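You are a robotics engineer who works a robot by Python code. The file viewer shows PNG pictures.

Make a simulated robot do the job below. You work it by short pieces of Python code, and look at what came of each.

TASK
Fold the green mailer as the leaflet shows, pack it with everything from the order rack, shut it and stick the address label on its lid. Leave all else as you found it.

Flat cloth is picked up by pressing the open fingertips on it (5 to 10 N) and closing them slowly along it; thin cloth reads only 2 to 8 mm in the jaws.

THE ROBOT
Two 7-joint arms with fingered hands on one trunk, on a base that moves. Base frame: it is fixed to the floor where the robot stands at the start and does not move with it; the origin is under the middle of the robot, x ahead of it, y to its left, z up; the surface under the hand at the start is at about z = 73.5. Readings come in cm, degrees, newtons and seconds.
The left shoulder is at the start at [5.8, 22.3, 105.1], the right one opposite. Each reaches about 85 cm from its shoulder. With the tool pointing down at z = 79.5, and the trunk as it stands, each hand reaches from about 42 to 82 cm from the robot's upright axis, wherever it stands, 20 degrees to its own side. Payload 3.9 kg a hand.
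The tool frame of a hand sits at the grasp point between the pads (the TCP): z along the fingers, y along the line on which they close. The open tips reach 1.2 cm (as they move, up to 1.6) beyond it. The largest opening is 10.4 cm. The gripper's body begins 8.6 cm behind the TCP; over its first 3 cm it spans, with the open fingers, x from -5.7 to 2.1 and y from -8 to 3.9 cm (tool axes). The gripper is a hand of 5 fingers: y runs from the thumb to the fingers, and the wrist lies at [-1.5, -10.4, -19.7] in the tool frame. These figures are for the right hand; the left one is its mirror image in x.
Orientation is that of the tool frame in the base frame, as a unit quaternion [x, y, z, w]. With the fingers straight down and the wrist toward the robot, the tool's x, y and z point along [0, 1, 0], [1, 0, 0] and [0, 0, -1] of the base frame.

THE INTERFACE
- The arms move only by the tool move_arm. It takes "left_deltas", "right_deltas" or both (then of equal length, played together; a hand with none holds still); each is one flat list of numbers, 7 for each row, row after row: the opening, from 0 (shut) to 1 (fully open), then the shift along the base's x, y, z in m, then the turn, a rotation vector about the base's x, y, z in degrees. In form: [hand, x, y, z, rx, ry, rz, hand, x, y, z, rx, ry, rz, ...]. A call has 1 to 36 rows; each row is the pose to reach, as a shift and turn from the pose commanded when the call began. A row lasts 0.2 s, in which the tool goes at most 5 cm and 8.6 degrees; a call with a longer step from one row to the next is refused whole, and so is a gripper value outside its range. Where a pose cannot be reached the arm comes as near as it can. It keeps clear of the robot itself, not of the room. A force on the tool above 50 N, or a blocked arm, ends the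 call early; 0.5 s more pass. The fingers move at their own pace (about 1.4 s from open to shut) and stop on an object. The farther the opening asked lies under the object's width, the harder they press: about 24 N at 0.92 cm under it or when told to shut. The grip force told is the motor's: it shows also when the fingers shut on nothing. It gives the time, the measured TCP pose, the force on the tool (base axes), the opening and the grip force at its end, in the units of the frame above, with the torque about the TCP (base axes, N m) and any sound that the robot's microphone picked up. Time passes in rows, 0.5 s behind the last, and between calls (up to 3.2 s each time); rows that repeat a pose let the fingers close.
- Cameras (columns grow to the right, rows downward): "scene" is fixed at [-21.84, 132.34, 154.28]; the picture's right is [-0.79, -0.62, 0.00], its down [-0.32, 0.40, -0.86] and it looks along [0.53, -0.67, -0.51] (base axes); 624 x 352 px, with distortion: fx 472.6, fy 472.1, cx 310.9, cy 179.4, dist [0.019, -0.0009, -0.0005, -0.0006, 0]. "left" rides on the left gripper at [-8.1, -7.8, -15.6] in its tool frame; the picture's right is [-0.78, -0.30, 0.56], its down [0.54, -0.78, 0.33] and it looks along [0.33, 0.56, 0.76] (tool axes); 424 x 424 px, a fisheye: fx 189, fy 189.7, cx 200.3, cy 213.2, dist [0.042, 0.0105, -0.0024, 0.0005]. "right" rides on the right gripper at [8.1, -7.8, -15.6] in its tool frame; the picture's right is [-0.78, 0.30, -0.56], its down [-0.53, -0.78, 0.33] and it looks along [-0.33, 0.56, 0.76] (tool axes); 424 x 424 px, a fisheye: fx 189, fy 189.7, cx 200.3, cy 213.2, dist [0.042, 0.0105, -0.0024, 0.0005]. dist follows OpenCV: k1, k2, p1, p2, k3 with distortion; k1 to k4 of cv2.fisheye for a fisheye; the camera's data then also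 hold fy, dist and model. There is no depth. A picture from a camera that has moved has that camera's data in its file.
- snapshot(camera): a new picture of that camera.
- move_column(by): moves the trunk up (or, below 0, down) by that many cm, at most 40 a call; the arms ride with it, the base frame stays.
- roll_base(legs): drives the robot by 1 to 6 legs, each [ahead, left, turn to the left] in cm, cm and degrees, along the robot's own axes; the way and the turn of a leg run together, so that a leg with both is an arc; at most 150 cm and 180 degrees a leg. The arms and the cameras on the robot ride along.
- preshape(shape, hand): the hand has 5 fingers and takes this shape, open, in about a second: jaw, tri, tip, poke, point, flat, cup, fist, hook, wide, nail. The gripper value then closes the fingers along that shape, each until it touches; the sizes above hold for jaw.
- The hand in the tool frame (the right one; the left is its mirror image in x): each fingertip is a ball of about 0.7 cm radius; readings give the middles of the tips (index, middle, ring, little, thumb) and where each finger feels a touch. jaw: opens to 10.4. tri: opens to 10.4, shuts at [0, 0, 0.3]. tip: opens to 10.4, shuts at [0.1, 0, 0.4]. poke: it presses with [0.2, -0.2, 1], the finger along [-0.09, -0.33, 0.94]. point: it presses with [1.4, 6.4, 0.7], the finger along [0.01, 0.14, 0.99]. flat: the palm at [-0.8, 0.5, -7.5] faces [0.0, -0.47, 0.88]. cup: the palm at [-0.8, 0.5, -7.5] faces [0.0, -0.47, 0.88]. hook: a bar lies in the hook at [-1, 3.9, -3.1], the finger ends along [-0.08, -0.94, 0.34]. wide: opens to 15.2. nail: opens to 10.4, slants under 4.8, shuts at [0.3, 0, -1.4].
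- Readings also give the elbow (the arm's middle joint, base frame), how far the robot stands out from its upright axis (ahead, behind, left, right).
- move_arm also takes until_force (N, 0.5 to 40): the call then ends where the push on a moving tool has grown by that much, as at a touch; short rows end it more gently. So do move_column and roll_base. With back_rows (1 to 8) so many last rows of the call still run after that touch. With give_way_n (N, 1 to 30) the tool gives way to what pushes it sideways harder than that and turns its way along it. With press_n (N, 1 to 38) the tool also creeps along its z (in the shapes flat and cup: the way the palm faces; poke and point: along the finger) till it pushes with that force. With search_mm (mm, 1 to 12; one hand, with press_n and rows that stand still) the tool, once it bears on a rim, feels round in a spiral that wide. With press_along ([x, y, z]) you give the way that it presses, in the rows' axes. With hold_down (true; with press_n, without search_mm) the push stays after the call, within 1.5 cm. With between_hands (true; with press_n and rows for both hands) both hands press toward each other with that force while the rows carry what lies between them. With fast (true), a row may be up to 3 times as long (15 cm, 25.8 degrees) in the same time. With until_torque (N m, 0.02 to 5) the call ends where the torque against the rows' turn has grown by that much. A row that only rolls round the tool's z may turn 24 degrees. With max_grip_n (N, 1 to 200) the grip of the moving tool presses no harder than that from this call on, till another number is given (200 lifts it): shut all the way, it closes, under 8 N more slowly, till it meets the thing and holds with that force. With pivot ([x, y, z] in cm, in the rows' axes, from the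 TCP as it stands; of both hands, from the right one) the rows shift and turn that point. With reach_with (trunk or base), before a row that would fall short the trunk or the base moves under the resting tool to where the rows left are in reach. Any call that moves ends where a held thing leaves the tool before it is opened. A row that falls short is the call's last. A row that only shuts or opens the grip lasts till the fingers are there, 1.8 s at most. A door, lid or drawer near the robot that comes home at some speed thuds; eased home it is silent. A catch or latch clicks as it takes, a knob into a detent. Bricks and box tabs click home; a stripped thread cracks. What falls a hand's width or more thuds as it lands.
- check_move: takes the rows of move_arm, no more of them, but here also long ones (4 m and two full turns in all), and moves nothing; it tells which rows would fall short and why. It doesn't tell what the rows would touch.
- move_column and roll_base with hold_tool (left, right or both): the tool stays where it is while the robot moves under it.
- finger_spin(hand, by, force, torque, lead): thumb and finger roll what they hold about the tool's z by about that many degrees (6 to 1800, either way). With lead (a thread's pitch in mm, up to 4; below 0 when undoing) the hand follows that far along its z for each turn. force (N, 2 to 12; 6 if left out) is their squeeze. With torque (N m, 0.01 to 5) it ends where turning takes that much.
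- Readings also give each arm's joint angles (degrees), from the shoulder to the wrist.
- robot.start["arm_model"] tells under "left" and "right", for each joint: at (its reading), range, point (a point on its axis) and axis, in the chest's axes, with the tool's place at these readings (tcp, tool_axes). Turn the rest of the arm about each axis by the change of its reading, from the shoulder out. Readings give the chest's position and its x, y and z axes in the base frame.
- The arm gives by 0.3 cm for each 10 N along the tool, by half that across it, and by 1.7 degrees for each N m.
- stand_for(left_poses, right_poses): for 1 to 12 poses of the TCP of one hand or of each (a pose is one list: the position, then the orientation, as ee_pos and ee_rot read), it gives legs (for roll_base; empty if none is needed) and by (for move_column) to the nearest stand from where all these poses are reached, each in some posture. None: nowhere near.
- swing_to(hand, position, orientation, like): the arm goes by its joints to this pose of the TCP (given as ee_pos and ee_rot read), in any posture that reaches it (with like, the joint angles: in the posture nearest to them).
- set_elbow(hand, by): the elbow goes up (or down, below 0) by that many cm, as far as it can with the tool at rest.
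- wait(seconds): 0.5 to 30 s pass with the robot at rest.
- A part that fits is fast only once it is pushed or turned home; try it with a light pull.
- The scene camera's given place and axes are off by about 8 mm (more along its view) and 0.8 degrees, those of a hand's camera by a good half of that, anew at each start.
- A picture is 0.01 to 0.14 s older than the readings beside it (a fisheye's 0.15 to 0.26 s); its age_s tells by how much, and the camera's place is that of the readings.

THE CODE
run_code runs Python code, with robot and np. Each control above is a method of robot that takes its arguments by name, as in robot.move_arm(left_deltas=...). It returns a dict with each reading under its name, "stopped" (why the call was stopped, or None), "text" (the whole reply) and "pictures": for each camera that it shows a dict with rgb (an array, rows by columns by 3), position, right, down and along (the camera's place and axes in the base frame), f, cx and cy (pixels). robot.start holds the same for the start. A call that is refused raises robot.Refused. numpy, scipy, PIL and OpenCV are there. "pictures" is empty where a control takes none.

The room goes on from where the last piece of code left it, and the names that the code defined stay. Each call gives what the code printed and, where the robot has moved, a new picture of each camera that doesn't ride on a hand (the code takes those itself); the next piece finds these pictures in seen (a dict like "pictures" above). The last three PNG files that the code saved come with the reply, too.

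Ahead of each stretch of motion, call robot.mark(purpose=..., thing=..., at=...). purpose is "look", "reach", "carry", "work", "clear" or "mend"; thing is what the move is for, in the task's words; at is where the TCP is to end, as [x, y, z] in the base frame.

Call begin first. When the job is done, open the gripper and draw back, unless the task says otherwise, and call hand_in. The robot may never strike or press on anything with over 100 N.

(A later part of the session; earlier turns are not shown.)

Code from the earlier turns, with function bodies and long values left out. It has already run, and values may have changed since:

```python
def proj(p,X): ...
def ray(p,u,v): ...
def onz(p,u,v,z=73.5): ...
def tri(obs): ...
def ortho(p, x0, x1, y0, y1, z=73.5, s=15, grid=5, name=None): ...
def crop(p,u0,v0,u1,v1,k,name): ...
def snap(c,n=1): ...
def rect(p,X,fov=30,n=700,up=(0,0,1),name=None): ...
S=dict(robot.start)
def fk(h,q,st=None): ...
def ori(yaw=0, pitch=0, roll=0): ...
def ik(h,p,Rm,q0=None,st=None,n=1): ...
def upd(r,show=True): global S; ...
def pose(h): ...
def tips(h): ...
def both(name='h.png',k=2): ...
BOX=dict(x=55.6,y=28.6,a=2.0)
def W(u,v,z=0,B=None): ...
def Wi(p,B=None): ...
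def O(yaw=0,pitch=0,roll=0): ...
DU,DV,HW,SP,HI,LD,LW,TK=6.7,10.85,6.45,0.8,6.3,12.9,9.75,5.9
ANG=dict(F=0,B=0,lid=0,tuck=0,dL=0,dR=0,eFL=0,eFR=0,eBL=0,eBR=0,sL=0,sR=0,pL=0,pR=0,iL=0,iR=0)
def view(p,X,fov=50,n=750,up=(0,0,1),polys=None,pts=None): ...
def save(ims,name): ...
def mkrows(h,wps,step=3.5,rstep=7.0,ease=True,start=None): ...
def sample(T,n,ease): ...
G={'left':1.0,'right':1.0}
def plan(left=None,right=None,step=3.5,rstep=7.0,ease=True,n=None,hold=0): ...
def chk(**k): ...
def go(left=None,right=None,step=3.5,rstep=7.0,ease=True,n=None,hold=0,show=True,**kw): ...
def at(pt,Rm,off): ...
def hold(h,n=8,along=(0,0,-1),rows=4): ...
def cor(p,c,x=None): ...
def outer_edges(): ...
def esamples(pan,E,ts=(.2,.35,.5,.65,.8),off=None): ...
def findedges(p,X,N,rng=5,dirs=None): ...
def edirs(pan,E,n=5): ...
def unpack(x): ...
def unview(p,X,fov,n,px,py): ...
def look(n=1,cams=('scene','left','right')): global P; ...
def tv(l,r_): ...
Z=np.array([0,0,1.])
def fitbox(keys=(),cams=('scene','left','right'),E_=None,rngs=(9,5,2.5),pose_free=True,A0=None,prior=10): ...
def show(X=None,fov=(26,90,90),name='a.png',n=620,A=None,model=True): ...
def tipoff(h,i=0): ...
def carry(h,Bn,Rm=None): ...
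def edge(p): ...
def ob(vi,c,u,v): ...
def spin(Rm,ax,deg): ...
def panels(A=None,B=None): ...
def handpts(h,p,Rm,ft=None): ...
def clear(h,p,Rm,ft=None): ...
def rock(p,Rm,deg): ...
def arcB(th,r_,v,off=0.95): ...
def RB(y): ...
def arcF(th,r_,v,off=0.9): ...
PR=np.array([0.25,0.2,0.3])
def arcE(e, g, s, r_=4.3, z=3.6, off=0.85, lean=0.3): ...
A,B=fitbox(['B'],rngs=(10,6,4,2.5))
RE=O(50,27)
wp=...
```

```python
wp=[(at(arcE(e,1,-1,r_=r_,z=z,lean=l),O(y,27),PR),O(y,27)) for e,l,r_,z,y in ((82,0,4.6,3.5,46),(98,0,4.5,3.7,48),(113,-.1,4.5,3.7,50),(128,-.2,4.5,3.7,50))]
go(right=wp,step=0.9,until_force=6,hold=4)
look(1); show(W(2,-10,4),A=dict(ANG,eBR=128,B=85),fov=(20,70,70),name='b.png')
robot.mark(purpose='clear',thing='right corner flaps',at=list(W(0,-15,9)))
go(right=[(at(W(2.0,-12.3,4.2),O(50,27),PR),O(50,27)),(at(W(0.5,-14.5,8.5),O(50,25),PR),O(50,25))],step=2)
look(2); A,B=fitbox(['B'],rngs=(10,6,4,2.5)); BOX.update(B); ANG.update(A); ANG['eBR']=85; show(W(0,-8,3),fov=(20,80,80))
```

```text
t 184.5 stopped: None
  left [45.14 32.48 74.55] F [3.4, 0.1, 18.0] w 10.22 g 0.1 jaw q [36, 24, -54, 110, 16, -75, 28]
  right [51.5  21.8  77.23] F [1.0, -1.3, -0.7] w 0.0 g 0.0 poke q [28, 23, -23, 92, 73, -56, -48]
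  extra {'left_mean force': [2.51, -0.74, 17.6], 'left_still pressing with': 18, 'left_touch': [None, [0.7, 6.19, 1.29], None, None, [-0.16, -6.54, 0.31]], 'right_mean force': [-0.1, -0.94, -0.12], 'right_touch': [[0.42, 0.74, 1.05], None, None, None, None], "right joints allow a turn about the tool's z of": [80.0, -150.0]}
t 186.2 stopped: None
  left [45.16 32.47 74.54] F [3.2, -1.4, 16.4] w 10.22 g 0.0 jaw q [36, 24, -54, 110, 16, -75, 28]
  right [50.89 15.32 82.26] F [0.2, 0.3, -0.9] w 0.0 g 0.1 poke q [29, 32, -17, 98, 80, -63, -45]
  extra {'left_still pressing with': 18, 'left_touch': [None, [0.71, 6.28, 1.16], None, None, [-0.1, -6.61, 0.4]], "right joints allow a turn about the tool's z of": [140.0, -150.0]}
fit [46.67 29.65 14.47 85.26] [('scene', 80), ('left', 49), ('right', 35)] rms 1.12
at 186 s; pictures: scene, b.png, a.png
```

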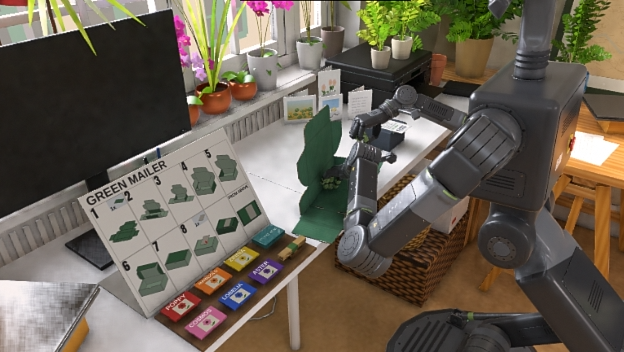

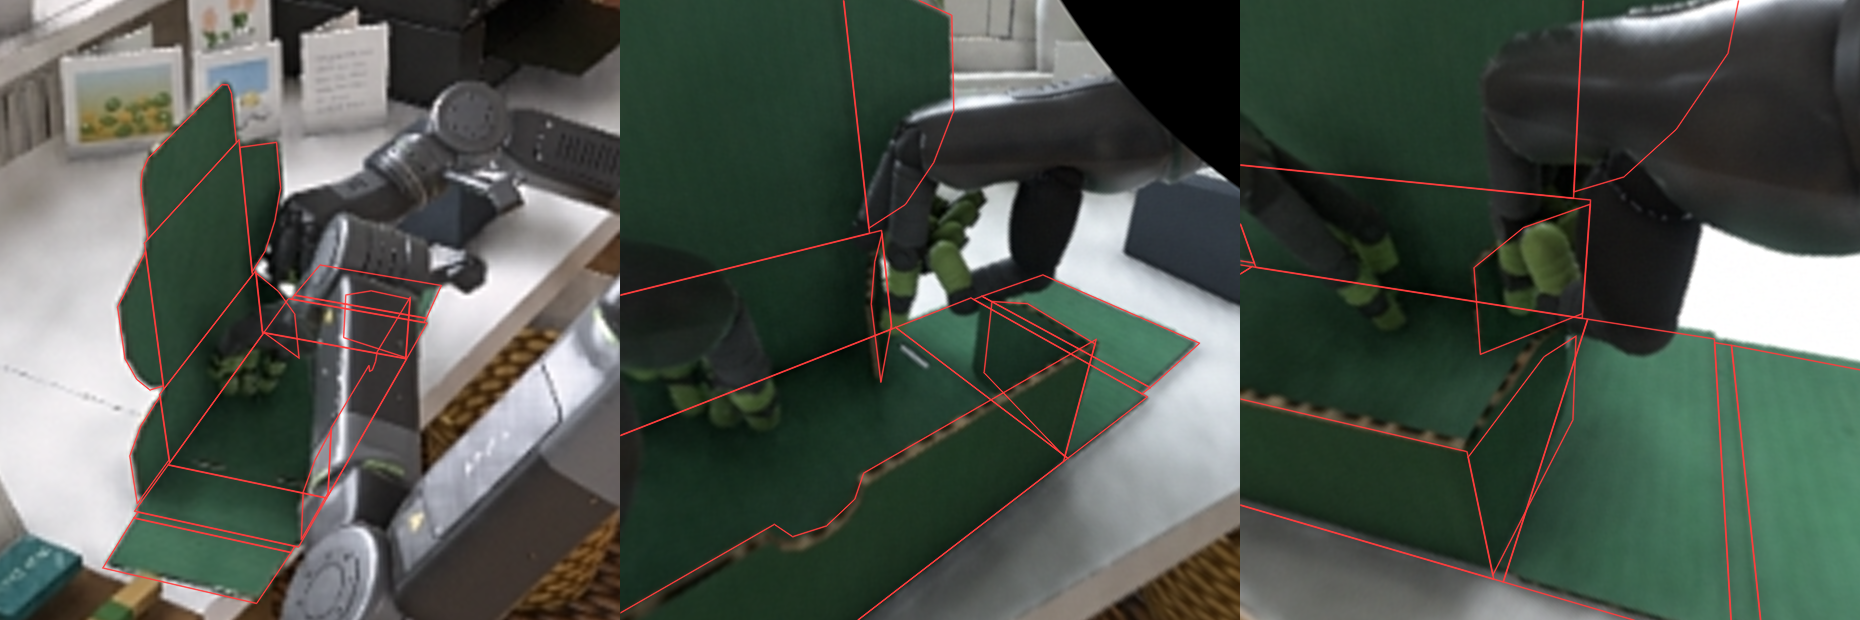

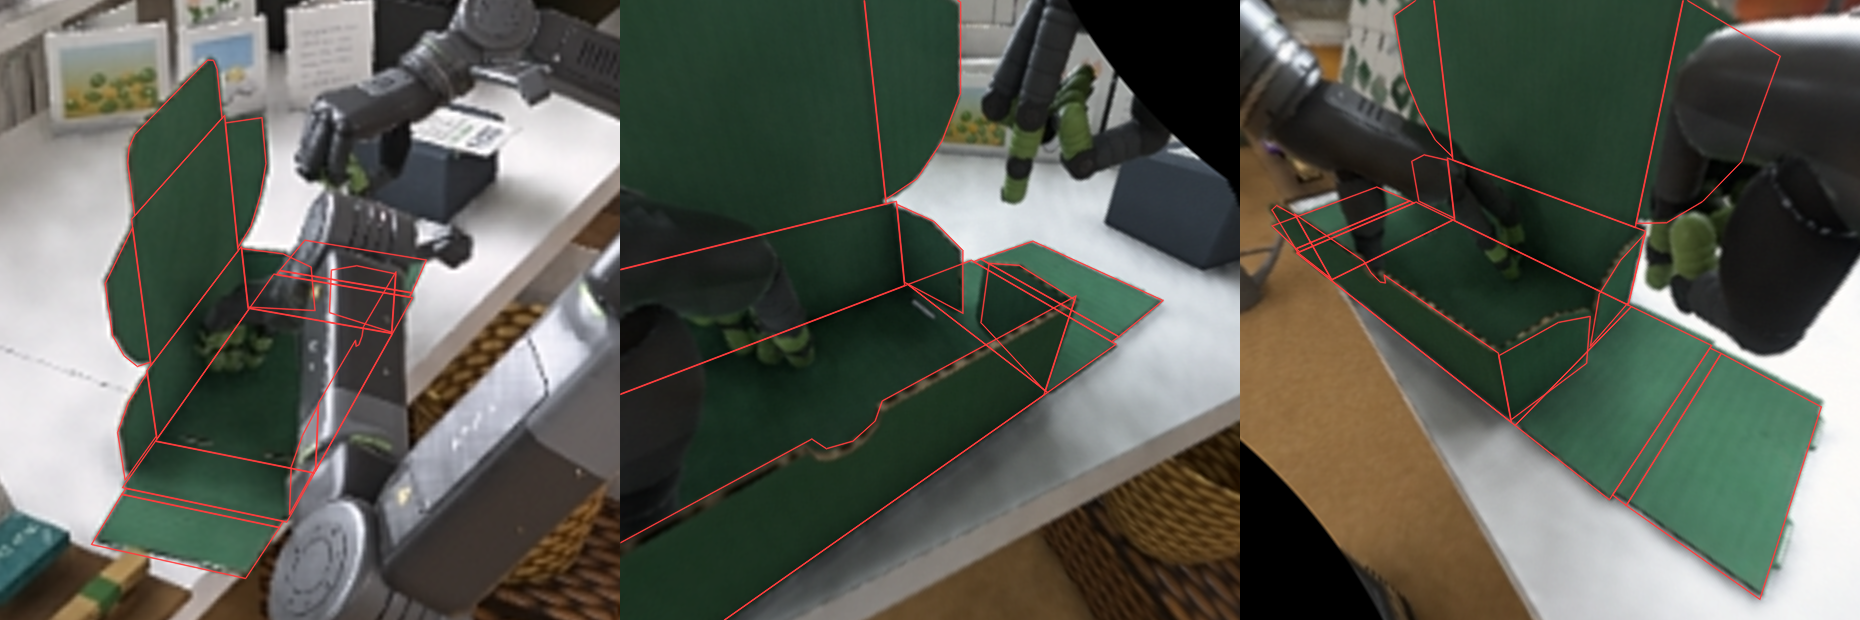

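```python
robot.mark(purpose='reach',thing='left front corner flap; right hand to pin the base',at=list(W(-9,15.8,2.3)))
PL=PR*[-1,1,1]
pL,RLc=pose('left')
go(left=[(pL+Z*0.6,RLc,0.8),(pL+Z*3,RLc,0.55),(pL+Z*8.5,O(-40,3),0.5)],step=2,show=False)
RE=O(-35,27); RH=O(42,0.5,-6)
Lw=[(W(-7,12,10),O(-38,15),0.5),(at(W(-11.5,16.5,5.5),RE,PL),RE,0.5)]
Rw=[(W(-2,-9,11.5),O(46,10,-2)),(W(-2.0,-3.5,10.5),RH)]
chk(left=Lw,right=Rw)
go(left=Lw,right=Rw,show=False)
upd(robot.preshape(shape='jaw',hand='right'),False); upd(robot.preshape(shape='poke',hand='left')); G.update(left=1.0,right=1.0)
look(2); A,B=fitbox(['B'],rngs=(10,6,4,2.5)); BOX.update(B); ANG.update(A); show(W(0,0,3),fov=(24,90,90)); print(Wi(tips('right')))
```

```text
7 rows: left hand would fall short: row 6 (row 6: joint 4 at its end (1 is at the shoulder); short by 2.1 cm and 3.0 degrees; another posture of the arm reaches the last pose; with reach_with the robot looks for a place from which the rows are in reach)
left fingertips at the last pose, as now bent (base frame): [[33.9, 41.4, 80.2], [34.5, 43.0, 80.2], [35.0, 44.6, 80.6], [35.0, 46.1, 81.7], [28.5, 44.1, 77.3]]
right fingertips at the last pose, as now bent (base frame): [[45.3, 25.9, 83.9], [45.4, 25.1, 89.0], [46.5, 24.0, 90.0], [47.3, 23.3, 90.8], [44.3, 26.0, 88.2]]
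t 193.0 stopped: None
  left [35.   40.66 82.03] F [0.0, 0.1, 0.0] w 0.0 g 0.0 poke q [11, 48, -39, 144, 8, -64, 41]
  right [46.19 22.33 84.85] F [-0.2, 0.7, 0.2] w 9.74 g 0.2 jaw q [40, 27, -34, 114, 51, -80, -9]
fit [46.82 29.57 14.59 85.45] [('scene', 81), ('left', 55), ('right', 58)] rms 0.89
[[  1.22  -2.24  11.7 ]
 [  2.55  -3.5   11.65]
 [  3.66  -4.51  12.17]
 [  4.25  -5.94  14.1 ]
 [ -6.59 -11.12  10.7 ]]
at 194 s; pictures: scene, a.png
```

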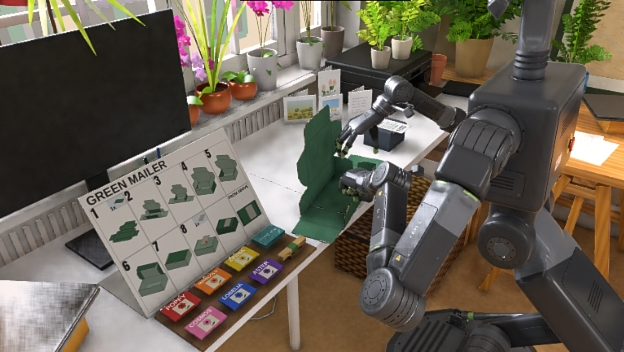

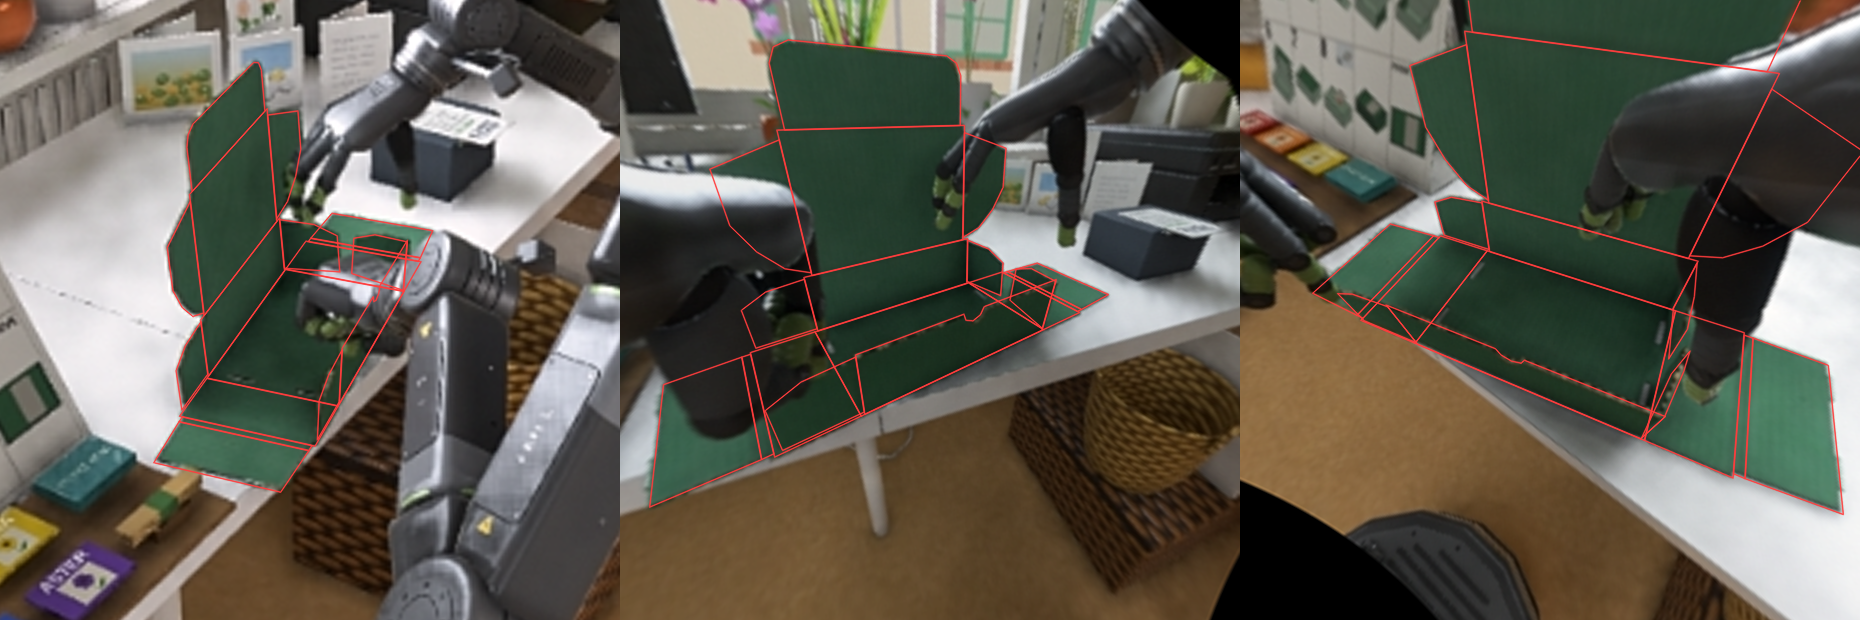

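```python
ANG.update(F=88,eFR=83,eBR=85)
RH=O(47,0.5,-5); ph=W(-1.1,-2.8,1.8)
RE=O(-42,28)
Lw=[(at(W(-9.5,16,3.5),RE,PL),RE,1),(at(W(-8.8,15.8,1.9),RE,PL),RE)]
Rw=[(W(-1.3,-3.2,9.5),RH,0.8),(W(-1.1,-2.8,5),RH,0.8),(ph,RH,1.0)]
def safe(**k):
    a=plan(**{x:k[x] for x in k if x in ('left','right','step','rstep','ease','n','hold')}); t=robot.check_move(**a)['text']
    if 'every row is in reach' not in t: print('NOT RUN:',t); return None
    return go(**k)
r=safe(left=Lw,right=Rw,step=2,hold=1,show=False)
if r:
    go(right=[(ph-Z*0.9,RH)],step=0.3,ease=False,until_force=5,show=False)
    hold('right',13,rows=3)
    look(2); A,B=fitbox(['B'],rngs=(10,6,4,2.5)); BOX.update(B); ANG.update(A); show(W(0,4,3),fov=(24,90,90)); print(Wi(tips('right')),Wi(tips('left')))
```

```text
t 200.5 stopped: None
  left [34.15 42.95 75.64] F [0.5, 0.5, 2.3] w 0.0 g 0.1 poke q [-8, 52, -33, 133, -10, -31, 47]
  right [46.44 26.68 74.7 ] F [-1.6, -0.7, 12.3] w 10.31 g 0.1 jaw q [37, 21, -44, 101, 41, -70, -14]
  extra {'left_mean force': [-0.13, 0.18, 2.17], 'left_touch': [None, [0.9, 2.85, -2.28], None, None, None], 'right_mean force': [-1.11, -0.9, 9.22], 'right_still pressing with': 13, 'right_touch': [None, [-0.7, 6.07, 1.13], None, None, [0.03, -6.0, 0.67]], "right joints allow a turn about the tool's z of": [90.0, -170.0]}
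fit [46.83 29.6  14.59 85.4 ] [('scene', 83), ('left', 48), ('right', 47)] rms 0.99
[[ 2.45  1.98  0.88]
 [ 3.74  0.78  1.18]
 [ 4.76 -0.32  1.65]
 [ 5.63 -1.38  3.61]
 [-5.18 -7.11  0.94]] [[ -8.84  15.74   1.87]
 [-10.23  18.52   6.09]
 [ -9.6   20.13   6.66]
 [ -9.02  21.48   7.19]
 [-10.9   17.17   5.61]]
at 200 s; pictures: scene, a.png
```

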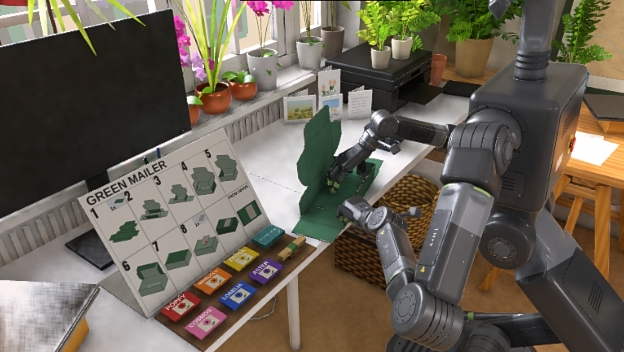

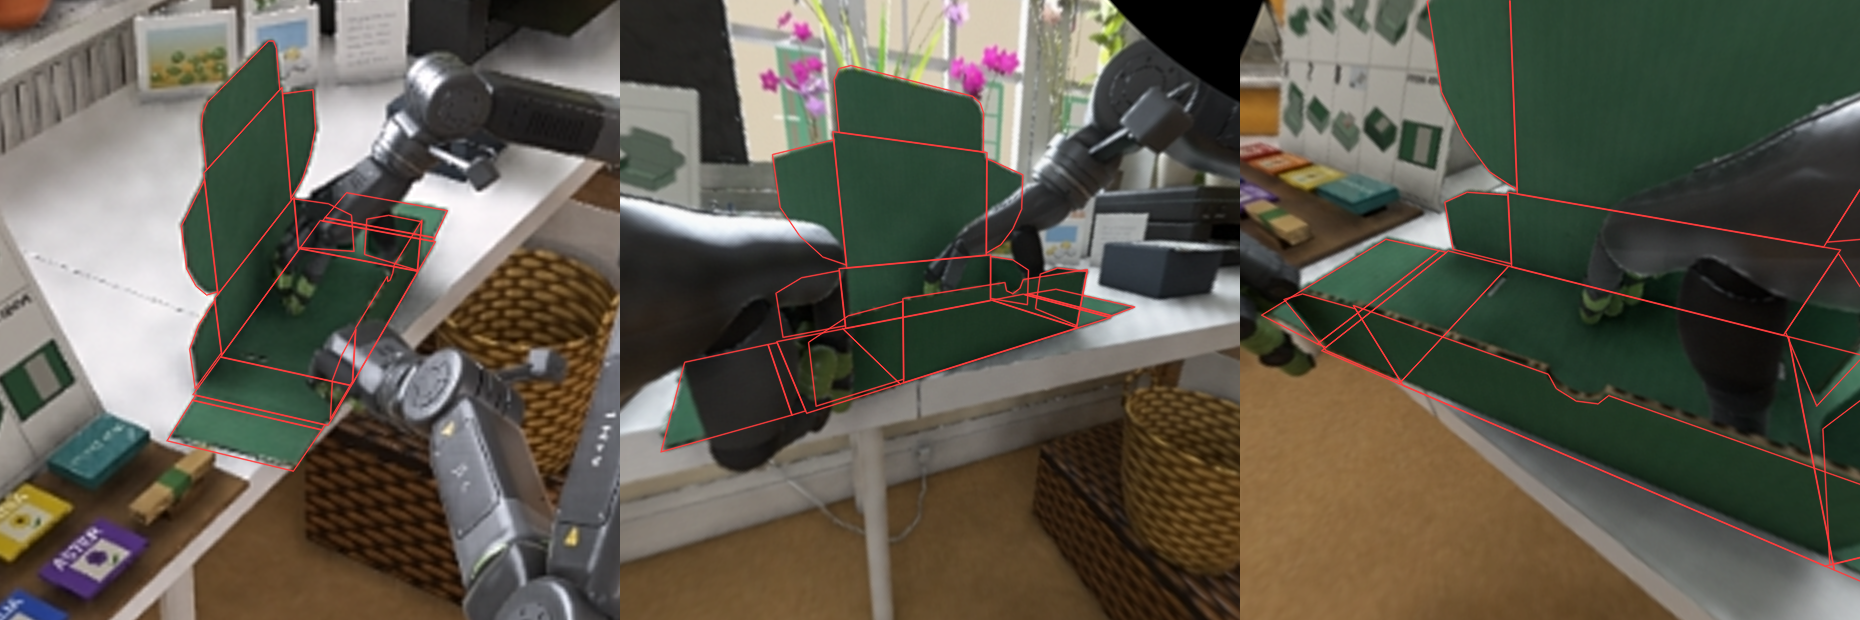

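```python
robot.mark(purpose='work',thing='fold in the left front corner flap',at=list(at(arcE(128,-1,1),RE,PL)))
wp=[(at(W(-8.7,15.9,2.45),RE,PL),RE)]+[(at(arcE(e,-1,1,r_=r_,z=z,lean=l),O(y,27),PL),O(y,27)) for e,l,r_,z,y in ((0,0,5.3,2.4,-38),(11,.2,5.3,2.3,-36),(23,.2,5.3,2.3,-36),(36,.2,5.2,2.3,-36),(50,.2,5.1,2.5,-37),(66,.2,4.9,3.1,-41),(82,.2,4.6,3.6,-47),(98,.1,4.5,3.7,-52),(113,0,4.5,3.7,-55),(128,-.1,4.5,3.7,-56))]
r=safe(left=wp,step=0.9,until_force=6,hold=4)
look(1); A,B=fitbox(['B'],rngs=(10,6,4,2.5)); BOX.update(B); show(W(-3,9,3),A=dict(ANG,eFL=128),fov=(20,80,80)); print(Wi(tips('left')))
```

```text
t 207.8 stopped: None
  left [42.08 37.53 77.19] F [0.5, -0.2, 0.2] w 0.0 g 0.1 poke q [27, 50, -54, 120, 21, -28, 28]
  right [46.49 26.55 74.66] F [-3.8, -3.1, 13.7] w 9.27 g 0.1 jaw q [37, 21, -44, 101, 41, -70, -14]
  extra {'left_mean force': [0.12, 1.11, 0.3], 'left_touch': [[-1.08, 0.68, -1.75], None, None, None, None], 'right_mean force': [-3.57, -3.31, 13.59], 'right_still pressing with': 13, 'right_touch': [None, [-0.75, 6.28, 1.16], None, None, [0.27, -6.57, 0.73]], "left joints allow a turn about the tool's z of": [20.0, -100.0]}
fit [46.86 29.66 14.54 85.67] [('scene', 84), ('left', 46), ('right', 37)] rms 0.89
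[[-2.76  8.66  3.36]
 [-3.35 11.41  7.69]
 [-2.36 12.81  8.29]
 [-1.48 13.98  8.83]
 [-4.33 10.27  7.19]]
at 209 s; pictures: scene, a.png
```

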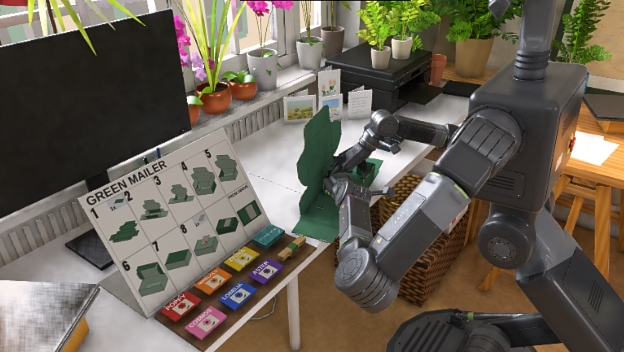

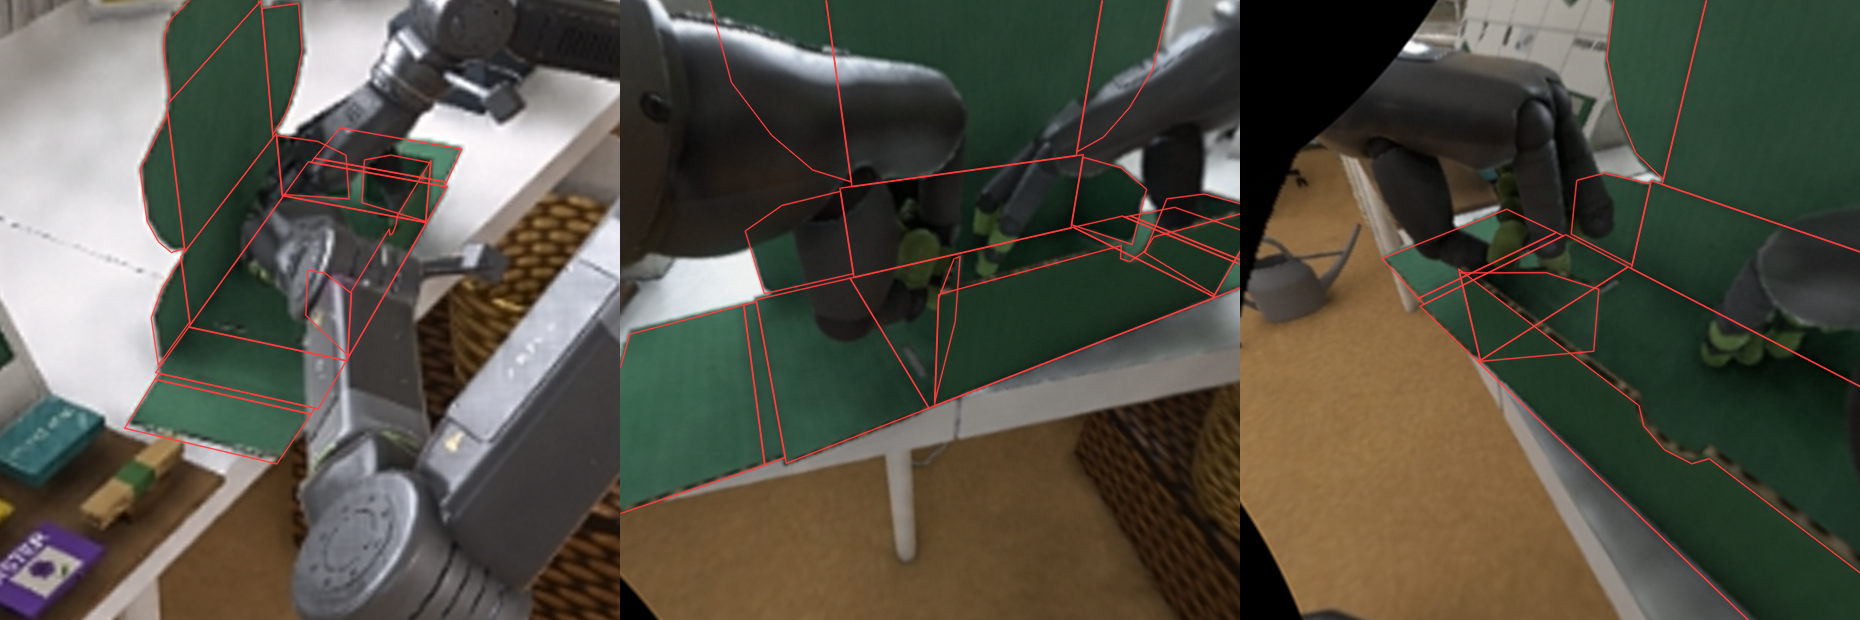

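```python
RE=O(-50,27)
robot.mark(purpose='reach',thing='left back corner flap',at=list(W(8.5,16,2.3)))
wp=[(at(W(-1.8,12,3.9),O(-54,27),PL),O(-54,27)),(at(W(0.5,17,4),RE,PL),RE),(at(W(4.7,19.3,3.2),RE,PL),RE),(at(W(8.4,19,2.4),RE,PL),RE),(at(W(8.6,16,2.2),RE,PL),RE)]
print([clear('left',*w) for w in wp])
r=safe(left=wp,step=2,show=False)
robot.mark(purpose='work',thing='fold in the left back corner flap',at=list(at(arcE(128,1,1),RE,PL)))
wp=[(at(arcE(e,1,1,r_=r_,z=z,lean=l),O(y,27),PL),O(y,27)) for e,l,r_,z,y in ((0,-.2,5.2,2.2,-50),(12,0,5.2,2.2,-50),(24,0,5.2,2.2,-50),(37,0,5.2,2.2,-49),(52,0,5.1,2.4,-47),(66,0,4.9,3.0,-44),(82,0,4.6,3.6,-46),(98,-.1,4.5,3.8,-48),(113,-.2,4.5,3.8,-50),(128,-.3,4.5,3.8,-50))]
if r: r=safe(left=wp,step=0.9,until_force=6,hold=4)
look(1); A,B=fitbox(['B'],rngs=(10,6,4,2.5)); BOX.update(B); show(W(0,9,3),A=dict(ANG,eFL=85,eBL=128),fov=(20,80,80)); print(Wi(tips('left')))
```

```text
[{'table': (3.0, 'i1')}, {'table': (3.1, 'i1')}, {'table': (2.3, 'i1'), 'rack': (4.3, 'r1')}, {'table': (1.5, 'i1'), 'rack': (3.3, 'r1')}, {'table': (1.3, 'i1'), 'rack': (4.3, 'l1')}]
t 217.9 stopped: None
  left [47.43 39.12 77.57] F [-0.5, 1.1, 0.8] w 0.0 g 0.0 poke q [30, 46, -52, 114, 21, -31, 30]
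  right [46.53 26.62 74.72] F [-1.5, -2.7, 13.4] w 9.31 g 0.0 jaw q [37, 21, -44, 101, 41, -70, -14]
  extra {'left_mean force': [-0.21, 0.63, 0.15], 'left_touch': [[-0.63, 0.7, 0.31], None, None, None, None], 'right_mean force': [-2.12, -1.74, 12.46], 'right_still pressing with': 13, 'right_touch': [None, [-0.7, 6.22, 1.06], None, None, [0.37, -6.37, 0.83]], "left joints allow a turn about the tool's z of": [20.0, -100.0]}
fit [46.91 29.63 14.49 87.14] [('scene', 68), ('left', 36), ('right', 33)] rms 1.27
[[ 2.87  8.86  3.79]
 [ 1.93 11.56  8.07]
 [ 2.77 13.06  8.66]
 [ 3.52 14.32  9.19]
 [ 1.09 10.31  7.58]]
at 219 s; pictures: scene, a.png
```

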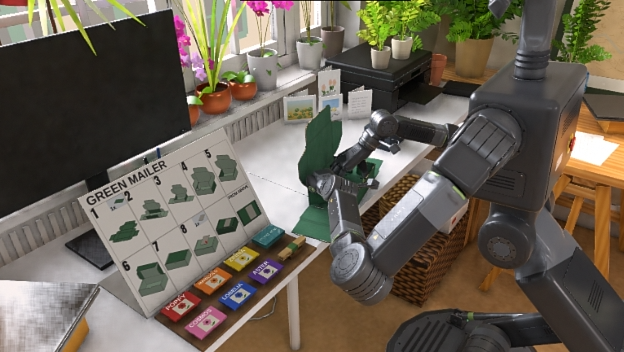

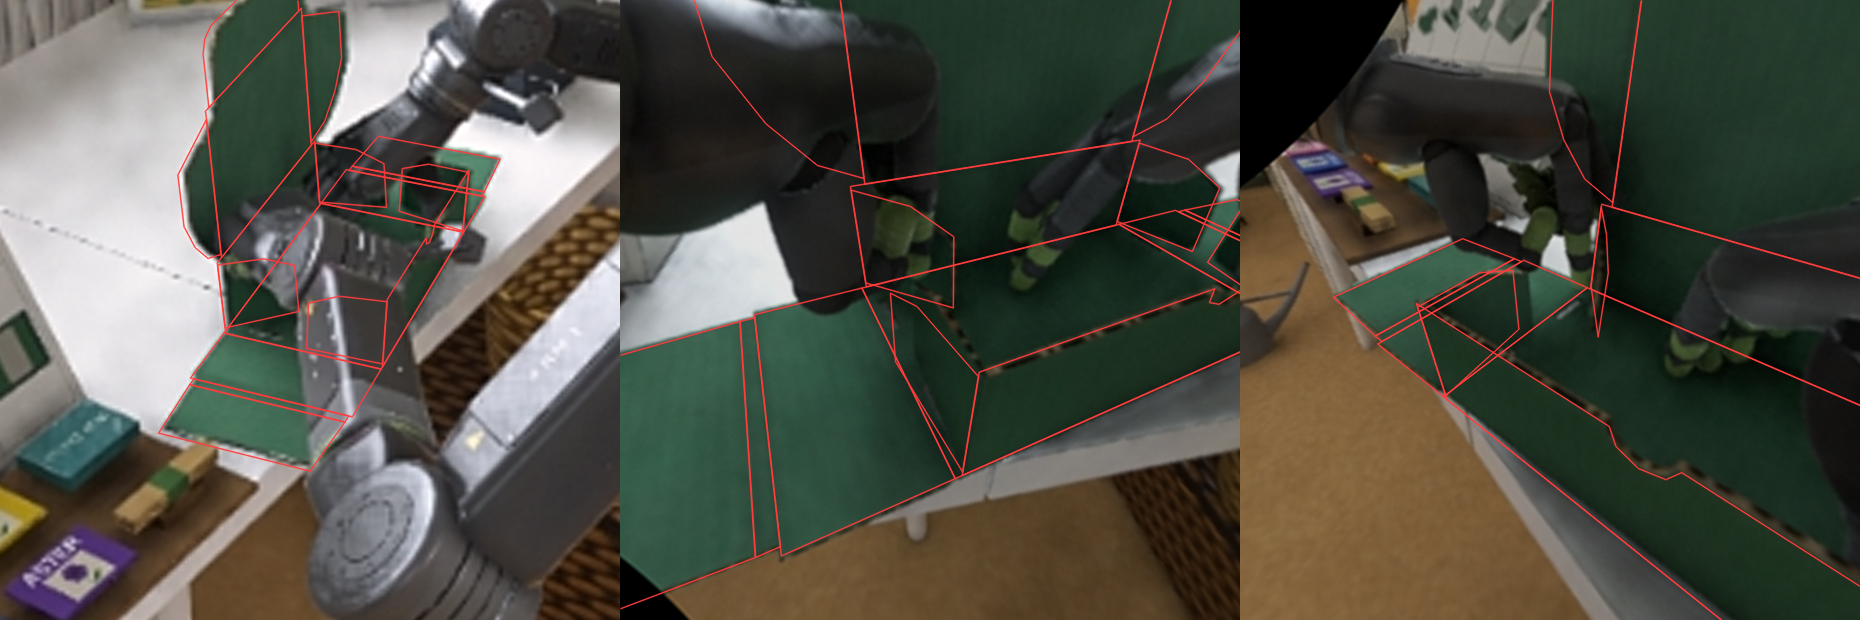

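```python
ANG.update(eFL=90,eBL=85,B=86,F=89)
FL=np.array([[-1.31,9.55,-2.45],[1.1,10.53,-2.0],[3.26,9.74,-2.38],[5.45,7.53,-3.62],[-4.11,5.59,-4.77]])
RS=O(-25,21)
ps=at(W(-9.5,22,-1.2),RS,FL[1])
robot.mark(purpose='reach',thing='underside of the left side wall',at=list(ps))
p1=at(W(-10,22,3.5),RS,FL[1])
wp=[(at(W(2,12.5,4.2),O(-50,27),PL),O(-50,27)),(at(W(-2,19,5),O(-45,26),PL),O(-45,26)),(W(-11,24,3),O(-32,23)),(p1,RS)]
print(Wi(p1),[clear('left',*w) for w in wp]); print(Wi(FL@RS.T+ps),edge(FL@RS.T+ps))
r=safe(left=wp,step=3,show=False)
if r:
    upd(robot.preshape(shape='flat',hand='left'),False)
    r=safe(left=[(ps,RS)],step=2,hold=2)
    look(2); A,B=fitbox(['B'],rngs=(10,6,4,2.5)); BOX.update(B); ANG.update(A); show(W(-2,12,2),fov=(24,90,90)); print(Wi(tips('left')),S['left_fingertips'])
```

```text
[-18.72  24.85  -2.14] [{'table': (3.3, 'i1')}, {'table': (4.1, 'i1')}, {}, {}]
[[-11.49  20.27  -1.13]
 [ -9.5   22.    -1.2 ]
 [ -9.38  24.33  -1.13]
 [-10.73  27.37  -0.76]
 [-16.78  19.65  -0.38]] [ -6.94  -5.37  -5.76  -7.73 -11.97]
t 224.5 stopped: None
  left [22.9  49.14 66.66] F [0.5, 0.4, -0.3] w 0.0 g 0.1 flat q [-43, 38, -16, 128, -41, -24, 62]
  right [46.52 26.66 74.74] F [-0.1, -2.4, 14.2] w 9.21 g 0.1 jaw q [37, 20, -44, 101, 41, -70, -14]
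  extra {'left_mean force': [0.11, -0.08, -0.43], 'right_mean force': [-1.0, -1.88, 13.05], 'right_still pressing with': 13, 'right_touch': [None, [-0.63, 6.24, 1.26], None, None, [0.47, -6.39, 0.69]], "left joints allow a turn about the tool's z of": [60.0, -60.0]}
fit [46.88 29.76 14.6  86.91] [('scene', 67), ('left', 41), ('right', 50)] rms 1.08
[[-11.57  20.39  -1.51]
 [ -9.53  21.9   -1.21]
 [ -9.5   24.16  -1.06]
 [-10.67  27.32  -0.72]
 [-16.83  19.54  -0.49]] [[-1.1, 9.36, -2.11], [1.13, 10.59, -1.96], [3.19, 9.77, -2.43], [5.55, 7.65, -3.61], [-4.11, 5.63, -4.65]]
at 226 s; pictures: scene, a.png
```

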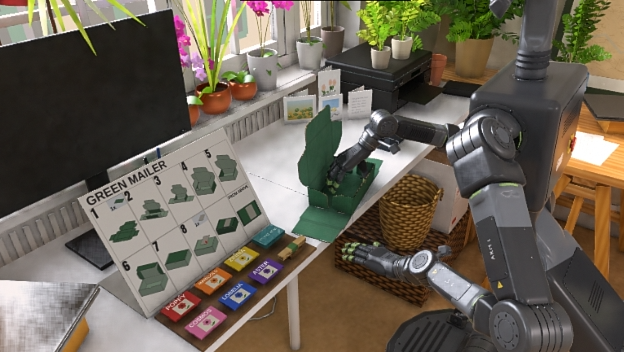

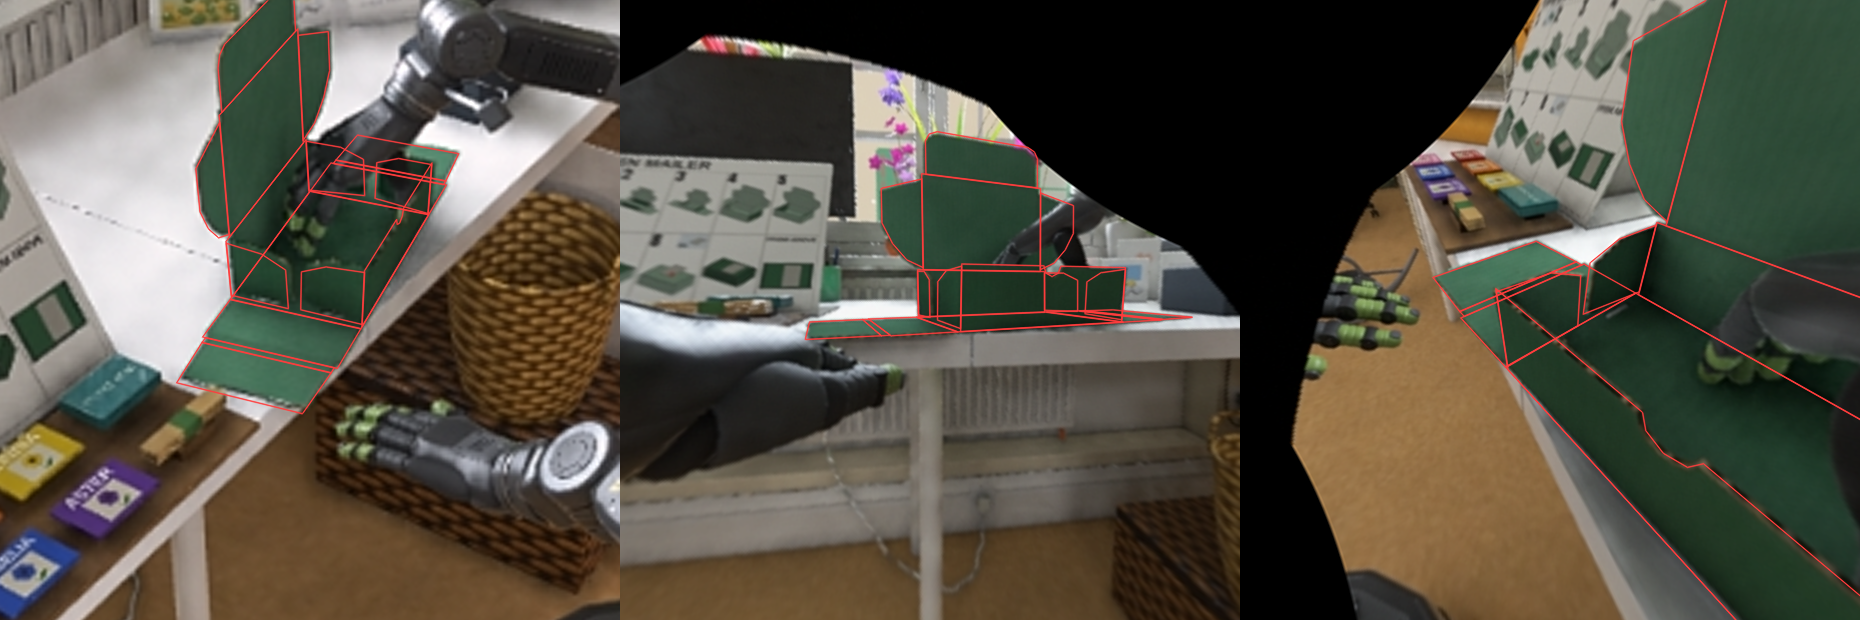

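```python
IL=FL[0]
def arcS(ph,s,r_,u,off=0.9): t=np.radians(ph); return W(u,s*(DV+r_*np.cos(t)+off*np.sin(t)),0.15+r_*np.sin(t)-off*np.cos(t))
robot.mark(purpose='work',thing='fold up the left side wall',at=list(at(arcS(90,1,10.3,-2.5),RS,IL)))
wp=[(at(W(-5.35,22,-1.2),RS,FL[1]),RS),(at(W(-5.35,22,1.1),RS,FL[1]),RS)]+[(at(arcS(ph,1,r_,u),RS,IL),RS) for ph,r_,u in ((18,9.7,-5),(26,9.9,-3.2),(38,10.1,-2.5),(50,10.2,-2.5),(63,10.3,-2.5),(76,10.3,-2.5),(88,10.3,-2.5))]
r=safe(left=wp,step=1.2,until_force=7,hold=2)
look(2); A,B=fitbox(['B'],A0=dict(ANG,sL=88),rngs=(6,4,2.5)); BOX.update(B); show(W(-2,10,5),A=dict(ANG,sL=88),fov=(24,90,90)); print(Wi(tips('left')))
```

```text
t 235.5 stopped: None
  left [33.96 43.82 78.25] F [-0.1, 0.0, -0.2] w 0.0 g 0.0 flat q [-6, 41, -32, 142, -12, -61, 46]
  right [46.75 26.68 74.67] F [0.8, 0.4, 13.0] w 9.2 g 0.1 jaw q [37, 20, -44, 101, 41, -70, -13]
  extra {'left_mean force': [0.05, 0.97, -0.34], 'left_touch': [[-1.63, 10.41, -2.38], None, None, None, None], 'right_mean force': [0.89, -0.58, 13.35], 'right_still pressing with': 13, 'right_touch': [None, [-0.72, 6.16, 1.14], None, None, [0.49, -6.38, 0.81]], "left joints allow a turn about the tool's z of": [310.0, -60.0]}
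fit [46.88 29.65 14.28 86.41] [('scene', 60), ('left', 34), ('right', 27)] rms 1.22
[[-2.13 12.4  10.53]
 [-0.21 14.14 10.39]
 [-0.21 16.41 10.54]
 [-1.42 19.55 10.88]
 [-7.47 11.68 11.11]]
at 237 s; pictures: scene, a.png
```

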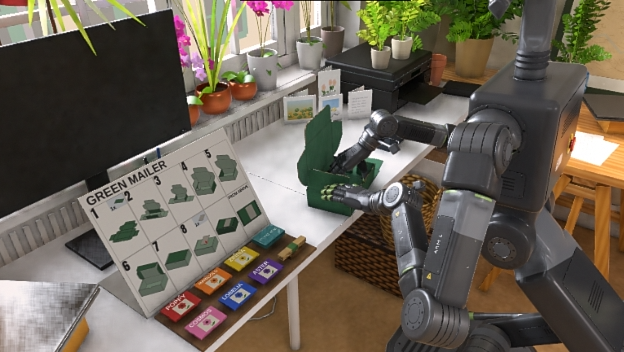

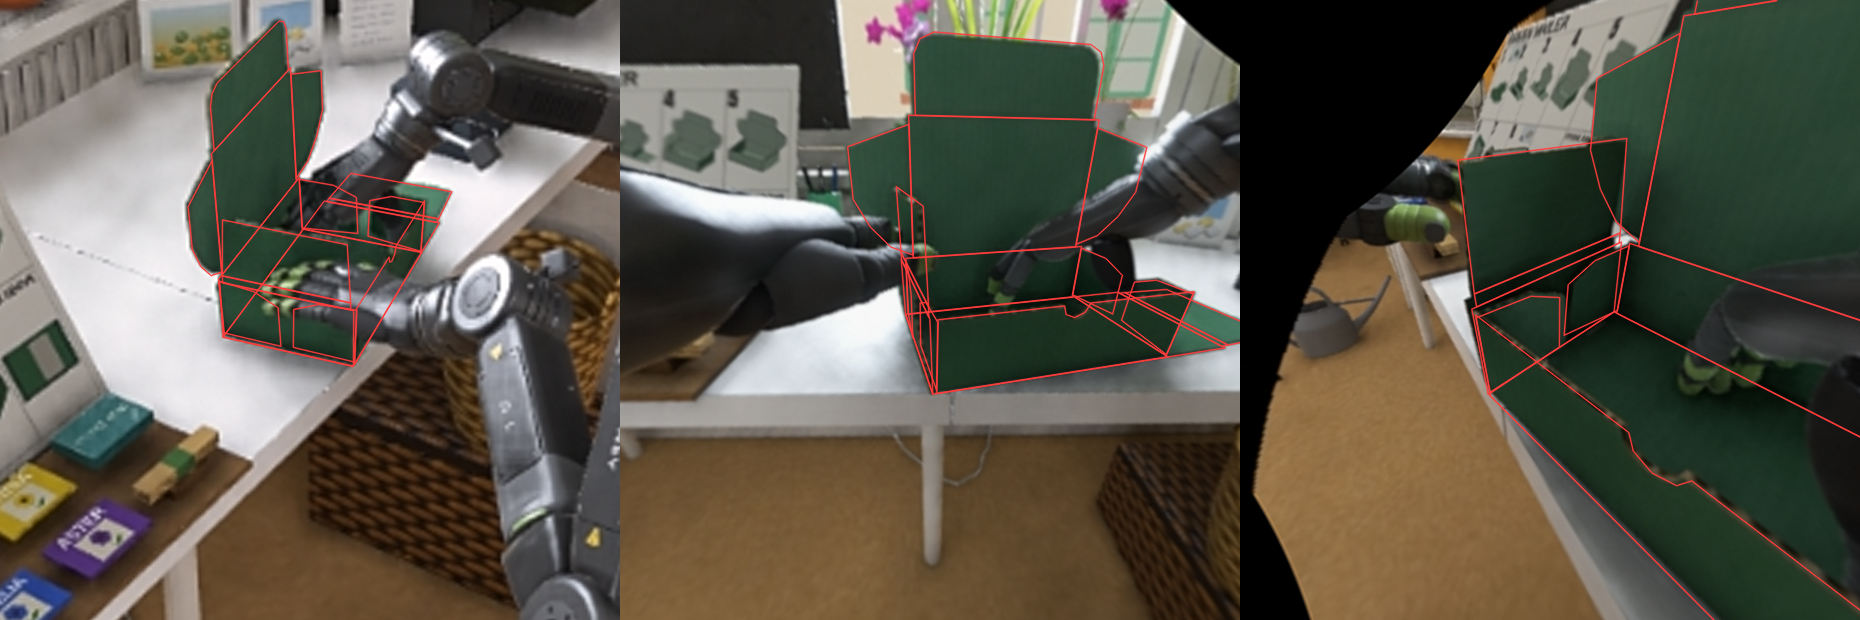

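```python
def arcI(ps,s,rho,u,off=0.9,z0=6.85): t=np.radians(ps); return W(u,s*(DV-rho*np.sin(t)+off*np.cos(t)),z0+rho*np.cos(t)+off*np.sin(t))
robot.mark(purpose='work',thing='roll the left side wall over the corner flaps',at=list(at(arcI(80,1,5,-1.5),RS,IL)))
wp=[(at(arcI(ps,1,rho,u),RS,IL),RS) for ps,rho,u in ((0,4.3,-2),(15,4.7,-1.7),(30,5,-1.5),(47,5,-1.5),(64,5,-1.5),(80,5,-1.5))]
r=safe(left=wp,step=1.0,until_force=8,hold=2)
look(2); A,B=fitbox(['B'],A0=dict(ANG,sL=91,pL=70,iL=10),rngs=(6,4,2.5)); BOX.update(B); show(W(-2,9,5),A=dict(ANG,sL=91,pL=70,iL=10),fov=(16,55,65)); print(Wi(tips('left')))
show(W(-2,9,5),fov=(16,55,65),model=False,name='b.png')
```

```text
t 241.1 stopped: None
  left [36.06 37.76 76.38] F [0.6, 0.9, 1.9] w 9.58 g 0.0 flat q [1, 29, -41, 134, -18, -65, 43]
  right [46.76 26.68 74.66] F [0.6, 1.3, 13.0] w 9.2 g 0.1 jaw q [37, 20, -44, 101, 41, -70, -13]
  extra {'left_mean force': [0.37, 1.3, 1.62], 'left_touch': [[-1.35, 9.44, -2.05], None, None, None, None], 'right_mean force': [1.15, 0.49, 12.82], 'right_still pressing with': 13, 'right_touch': [None, [-0.74, 6.15, 1.04], None, None, [0.48, -6.44, 0.74]], "left joints allow a turn about the tool's z of": [310.0, -50.0]}
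fit [46.81 29.66 14.3  86.25] [('scene', 59), ('left', 35), ('right', 28)] rms 1.11
[[-1.67  5.96  8.74]
 [ 0.39  7.66  8.51]
 [ 0.42  9.92  8.65]
 [-0.76 13.08  8.98]
 [-6.9   5.29  9.26]]
at 242 s; pictures: scene, a.png, b.png
```

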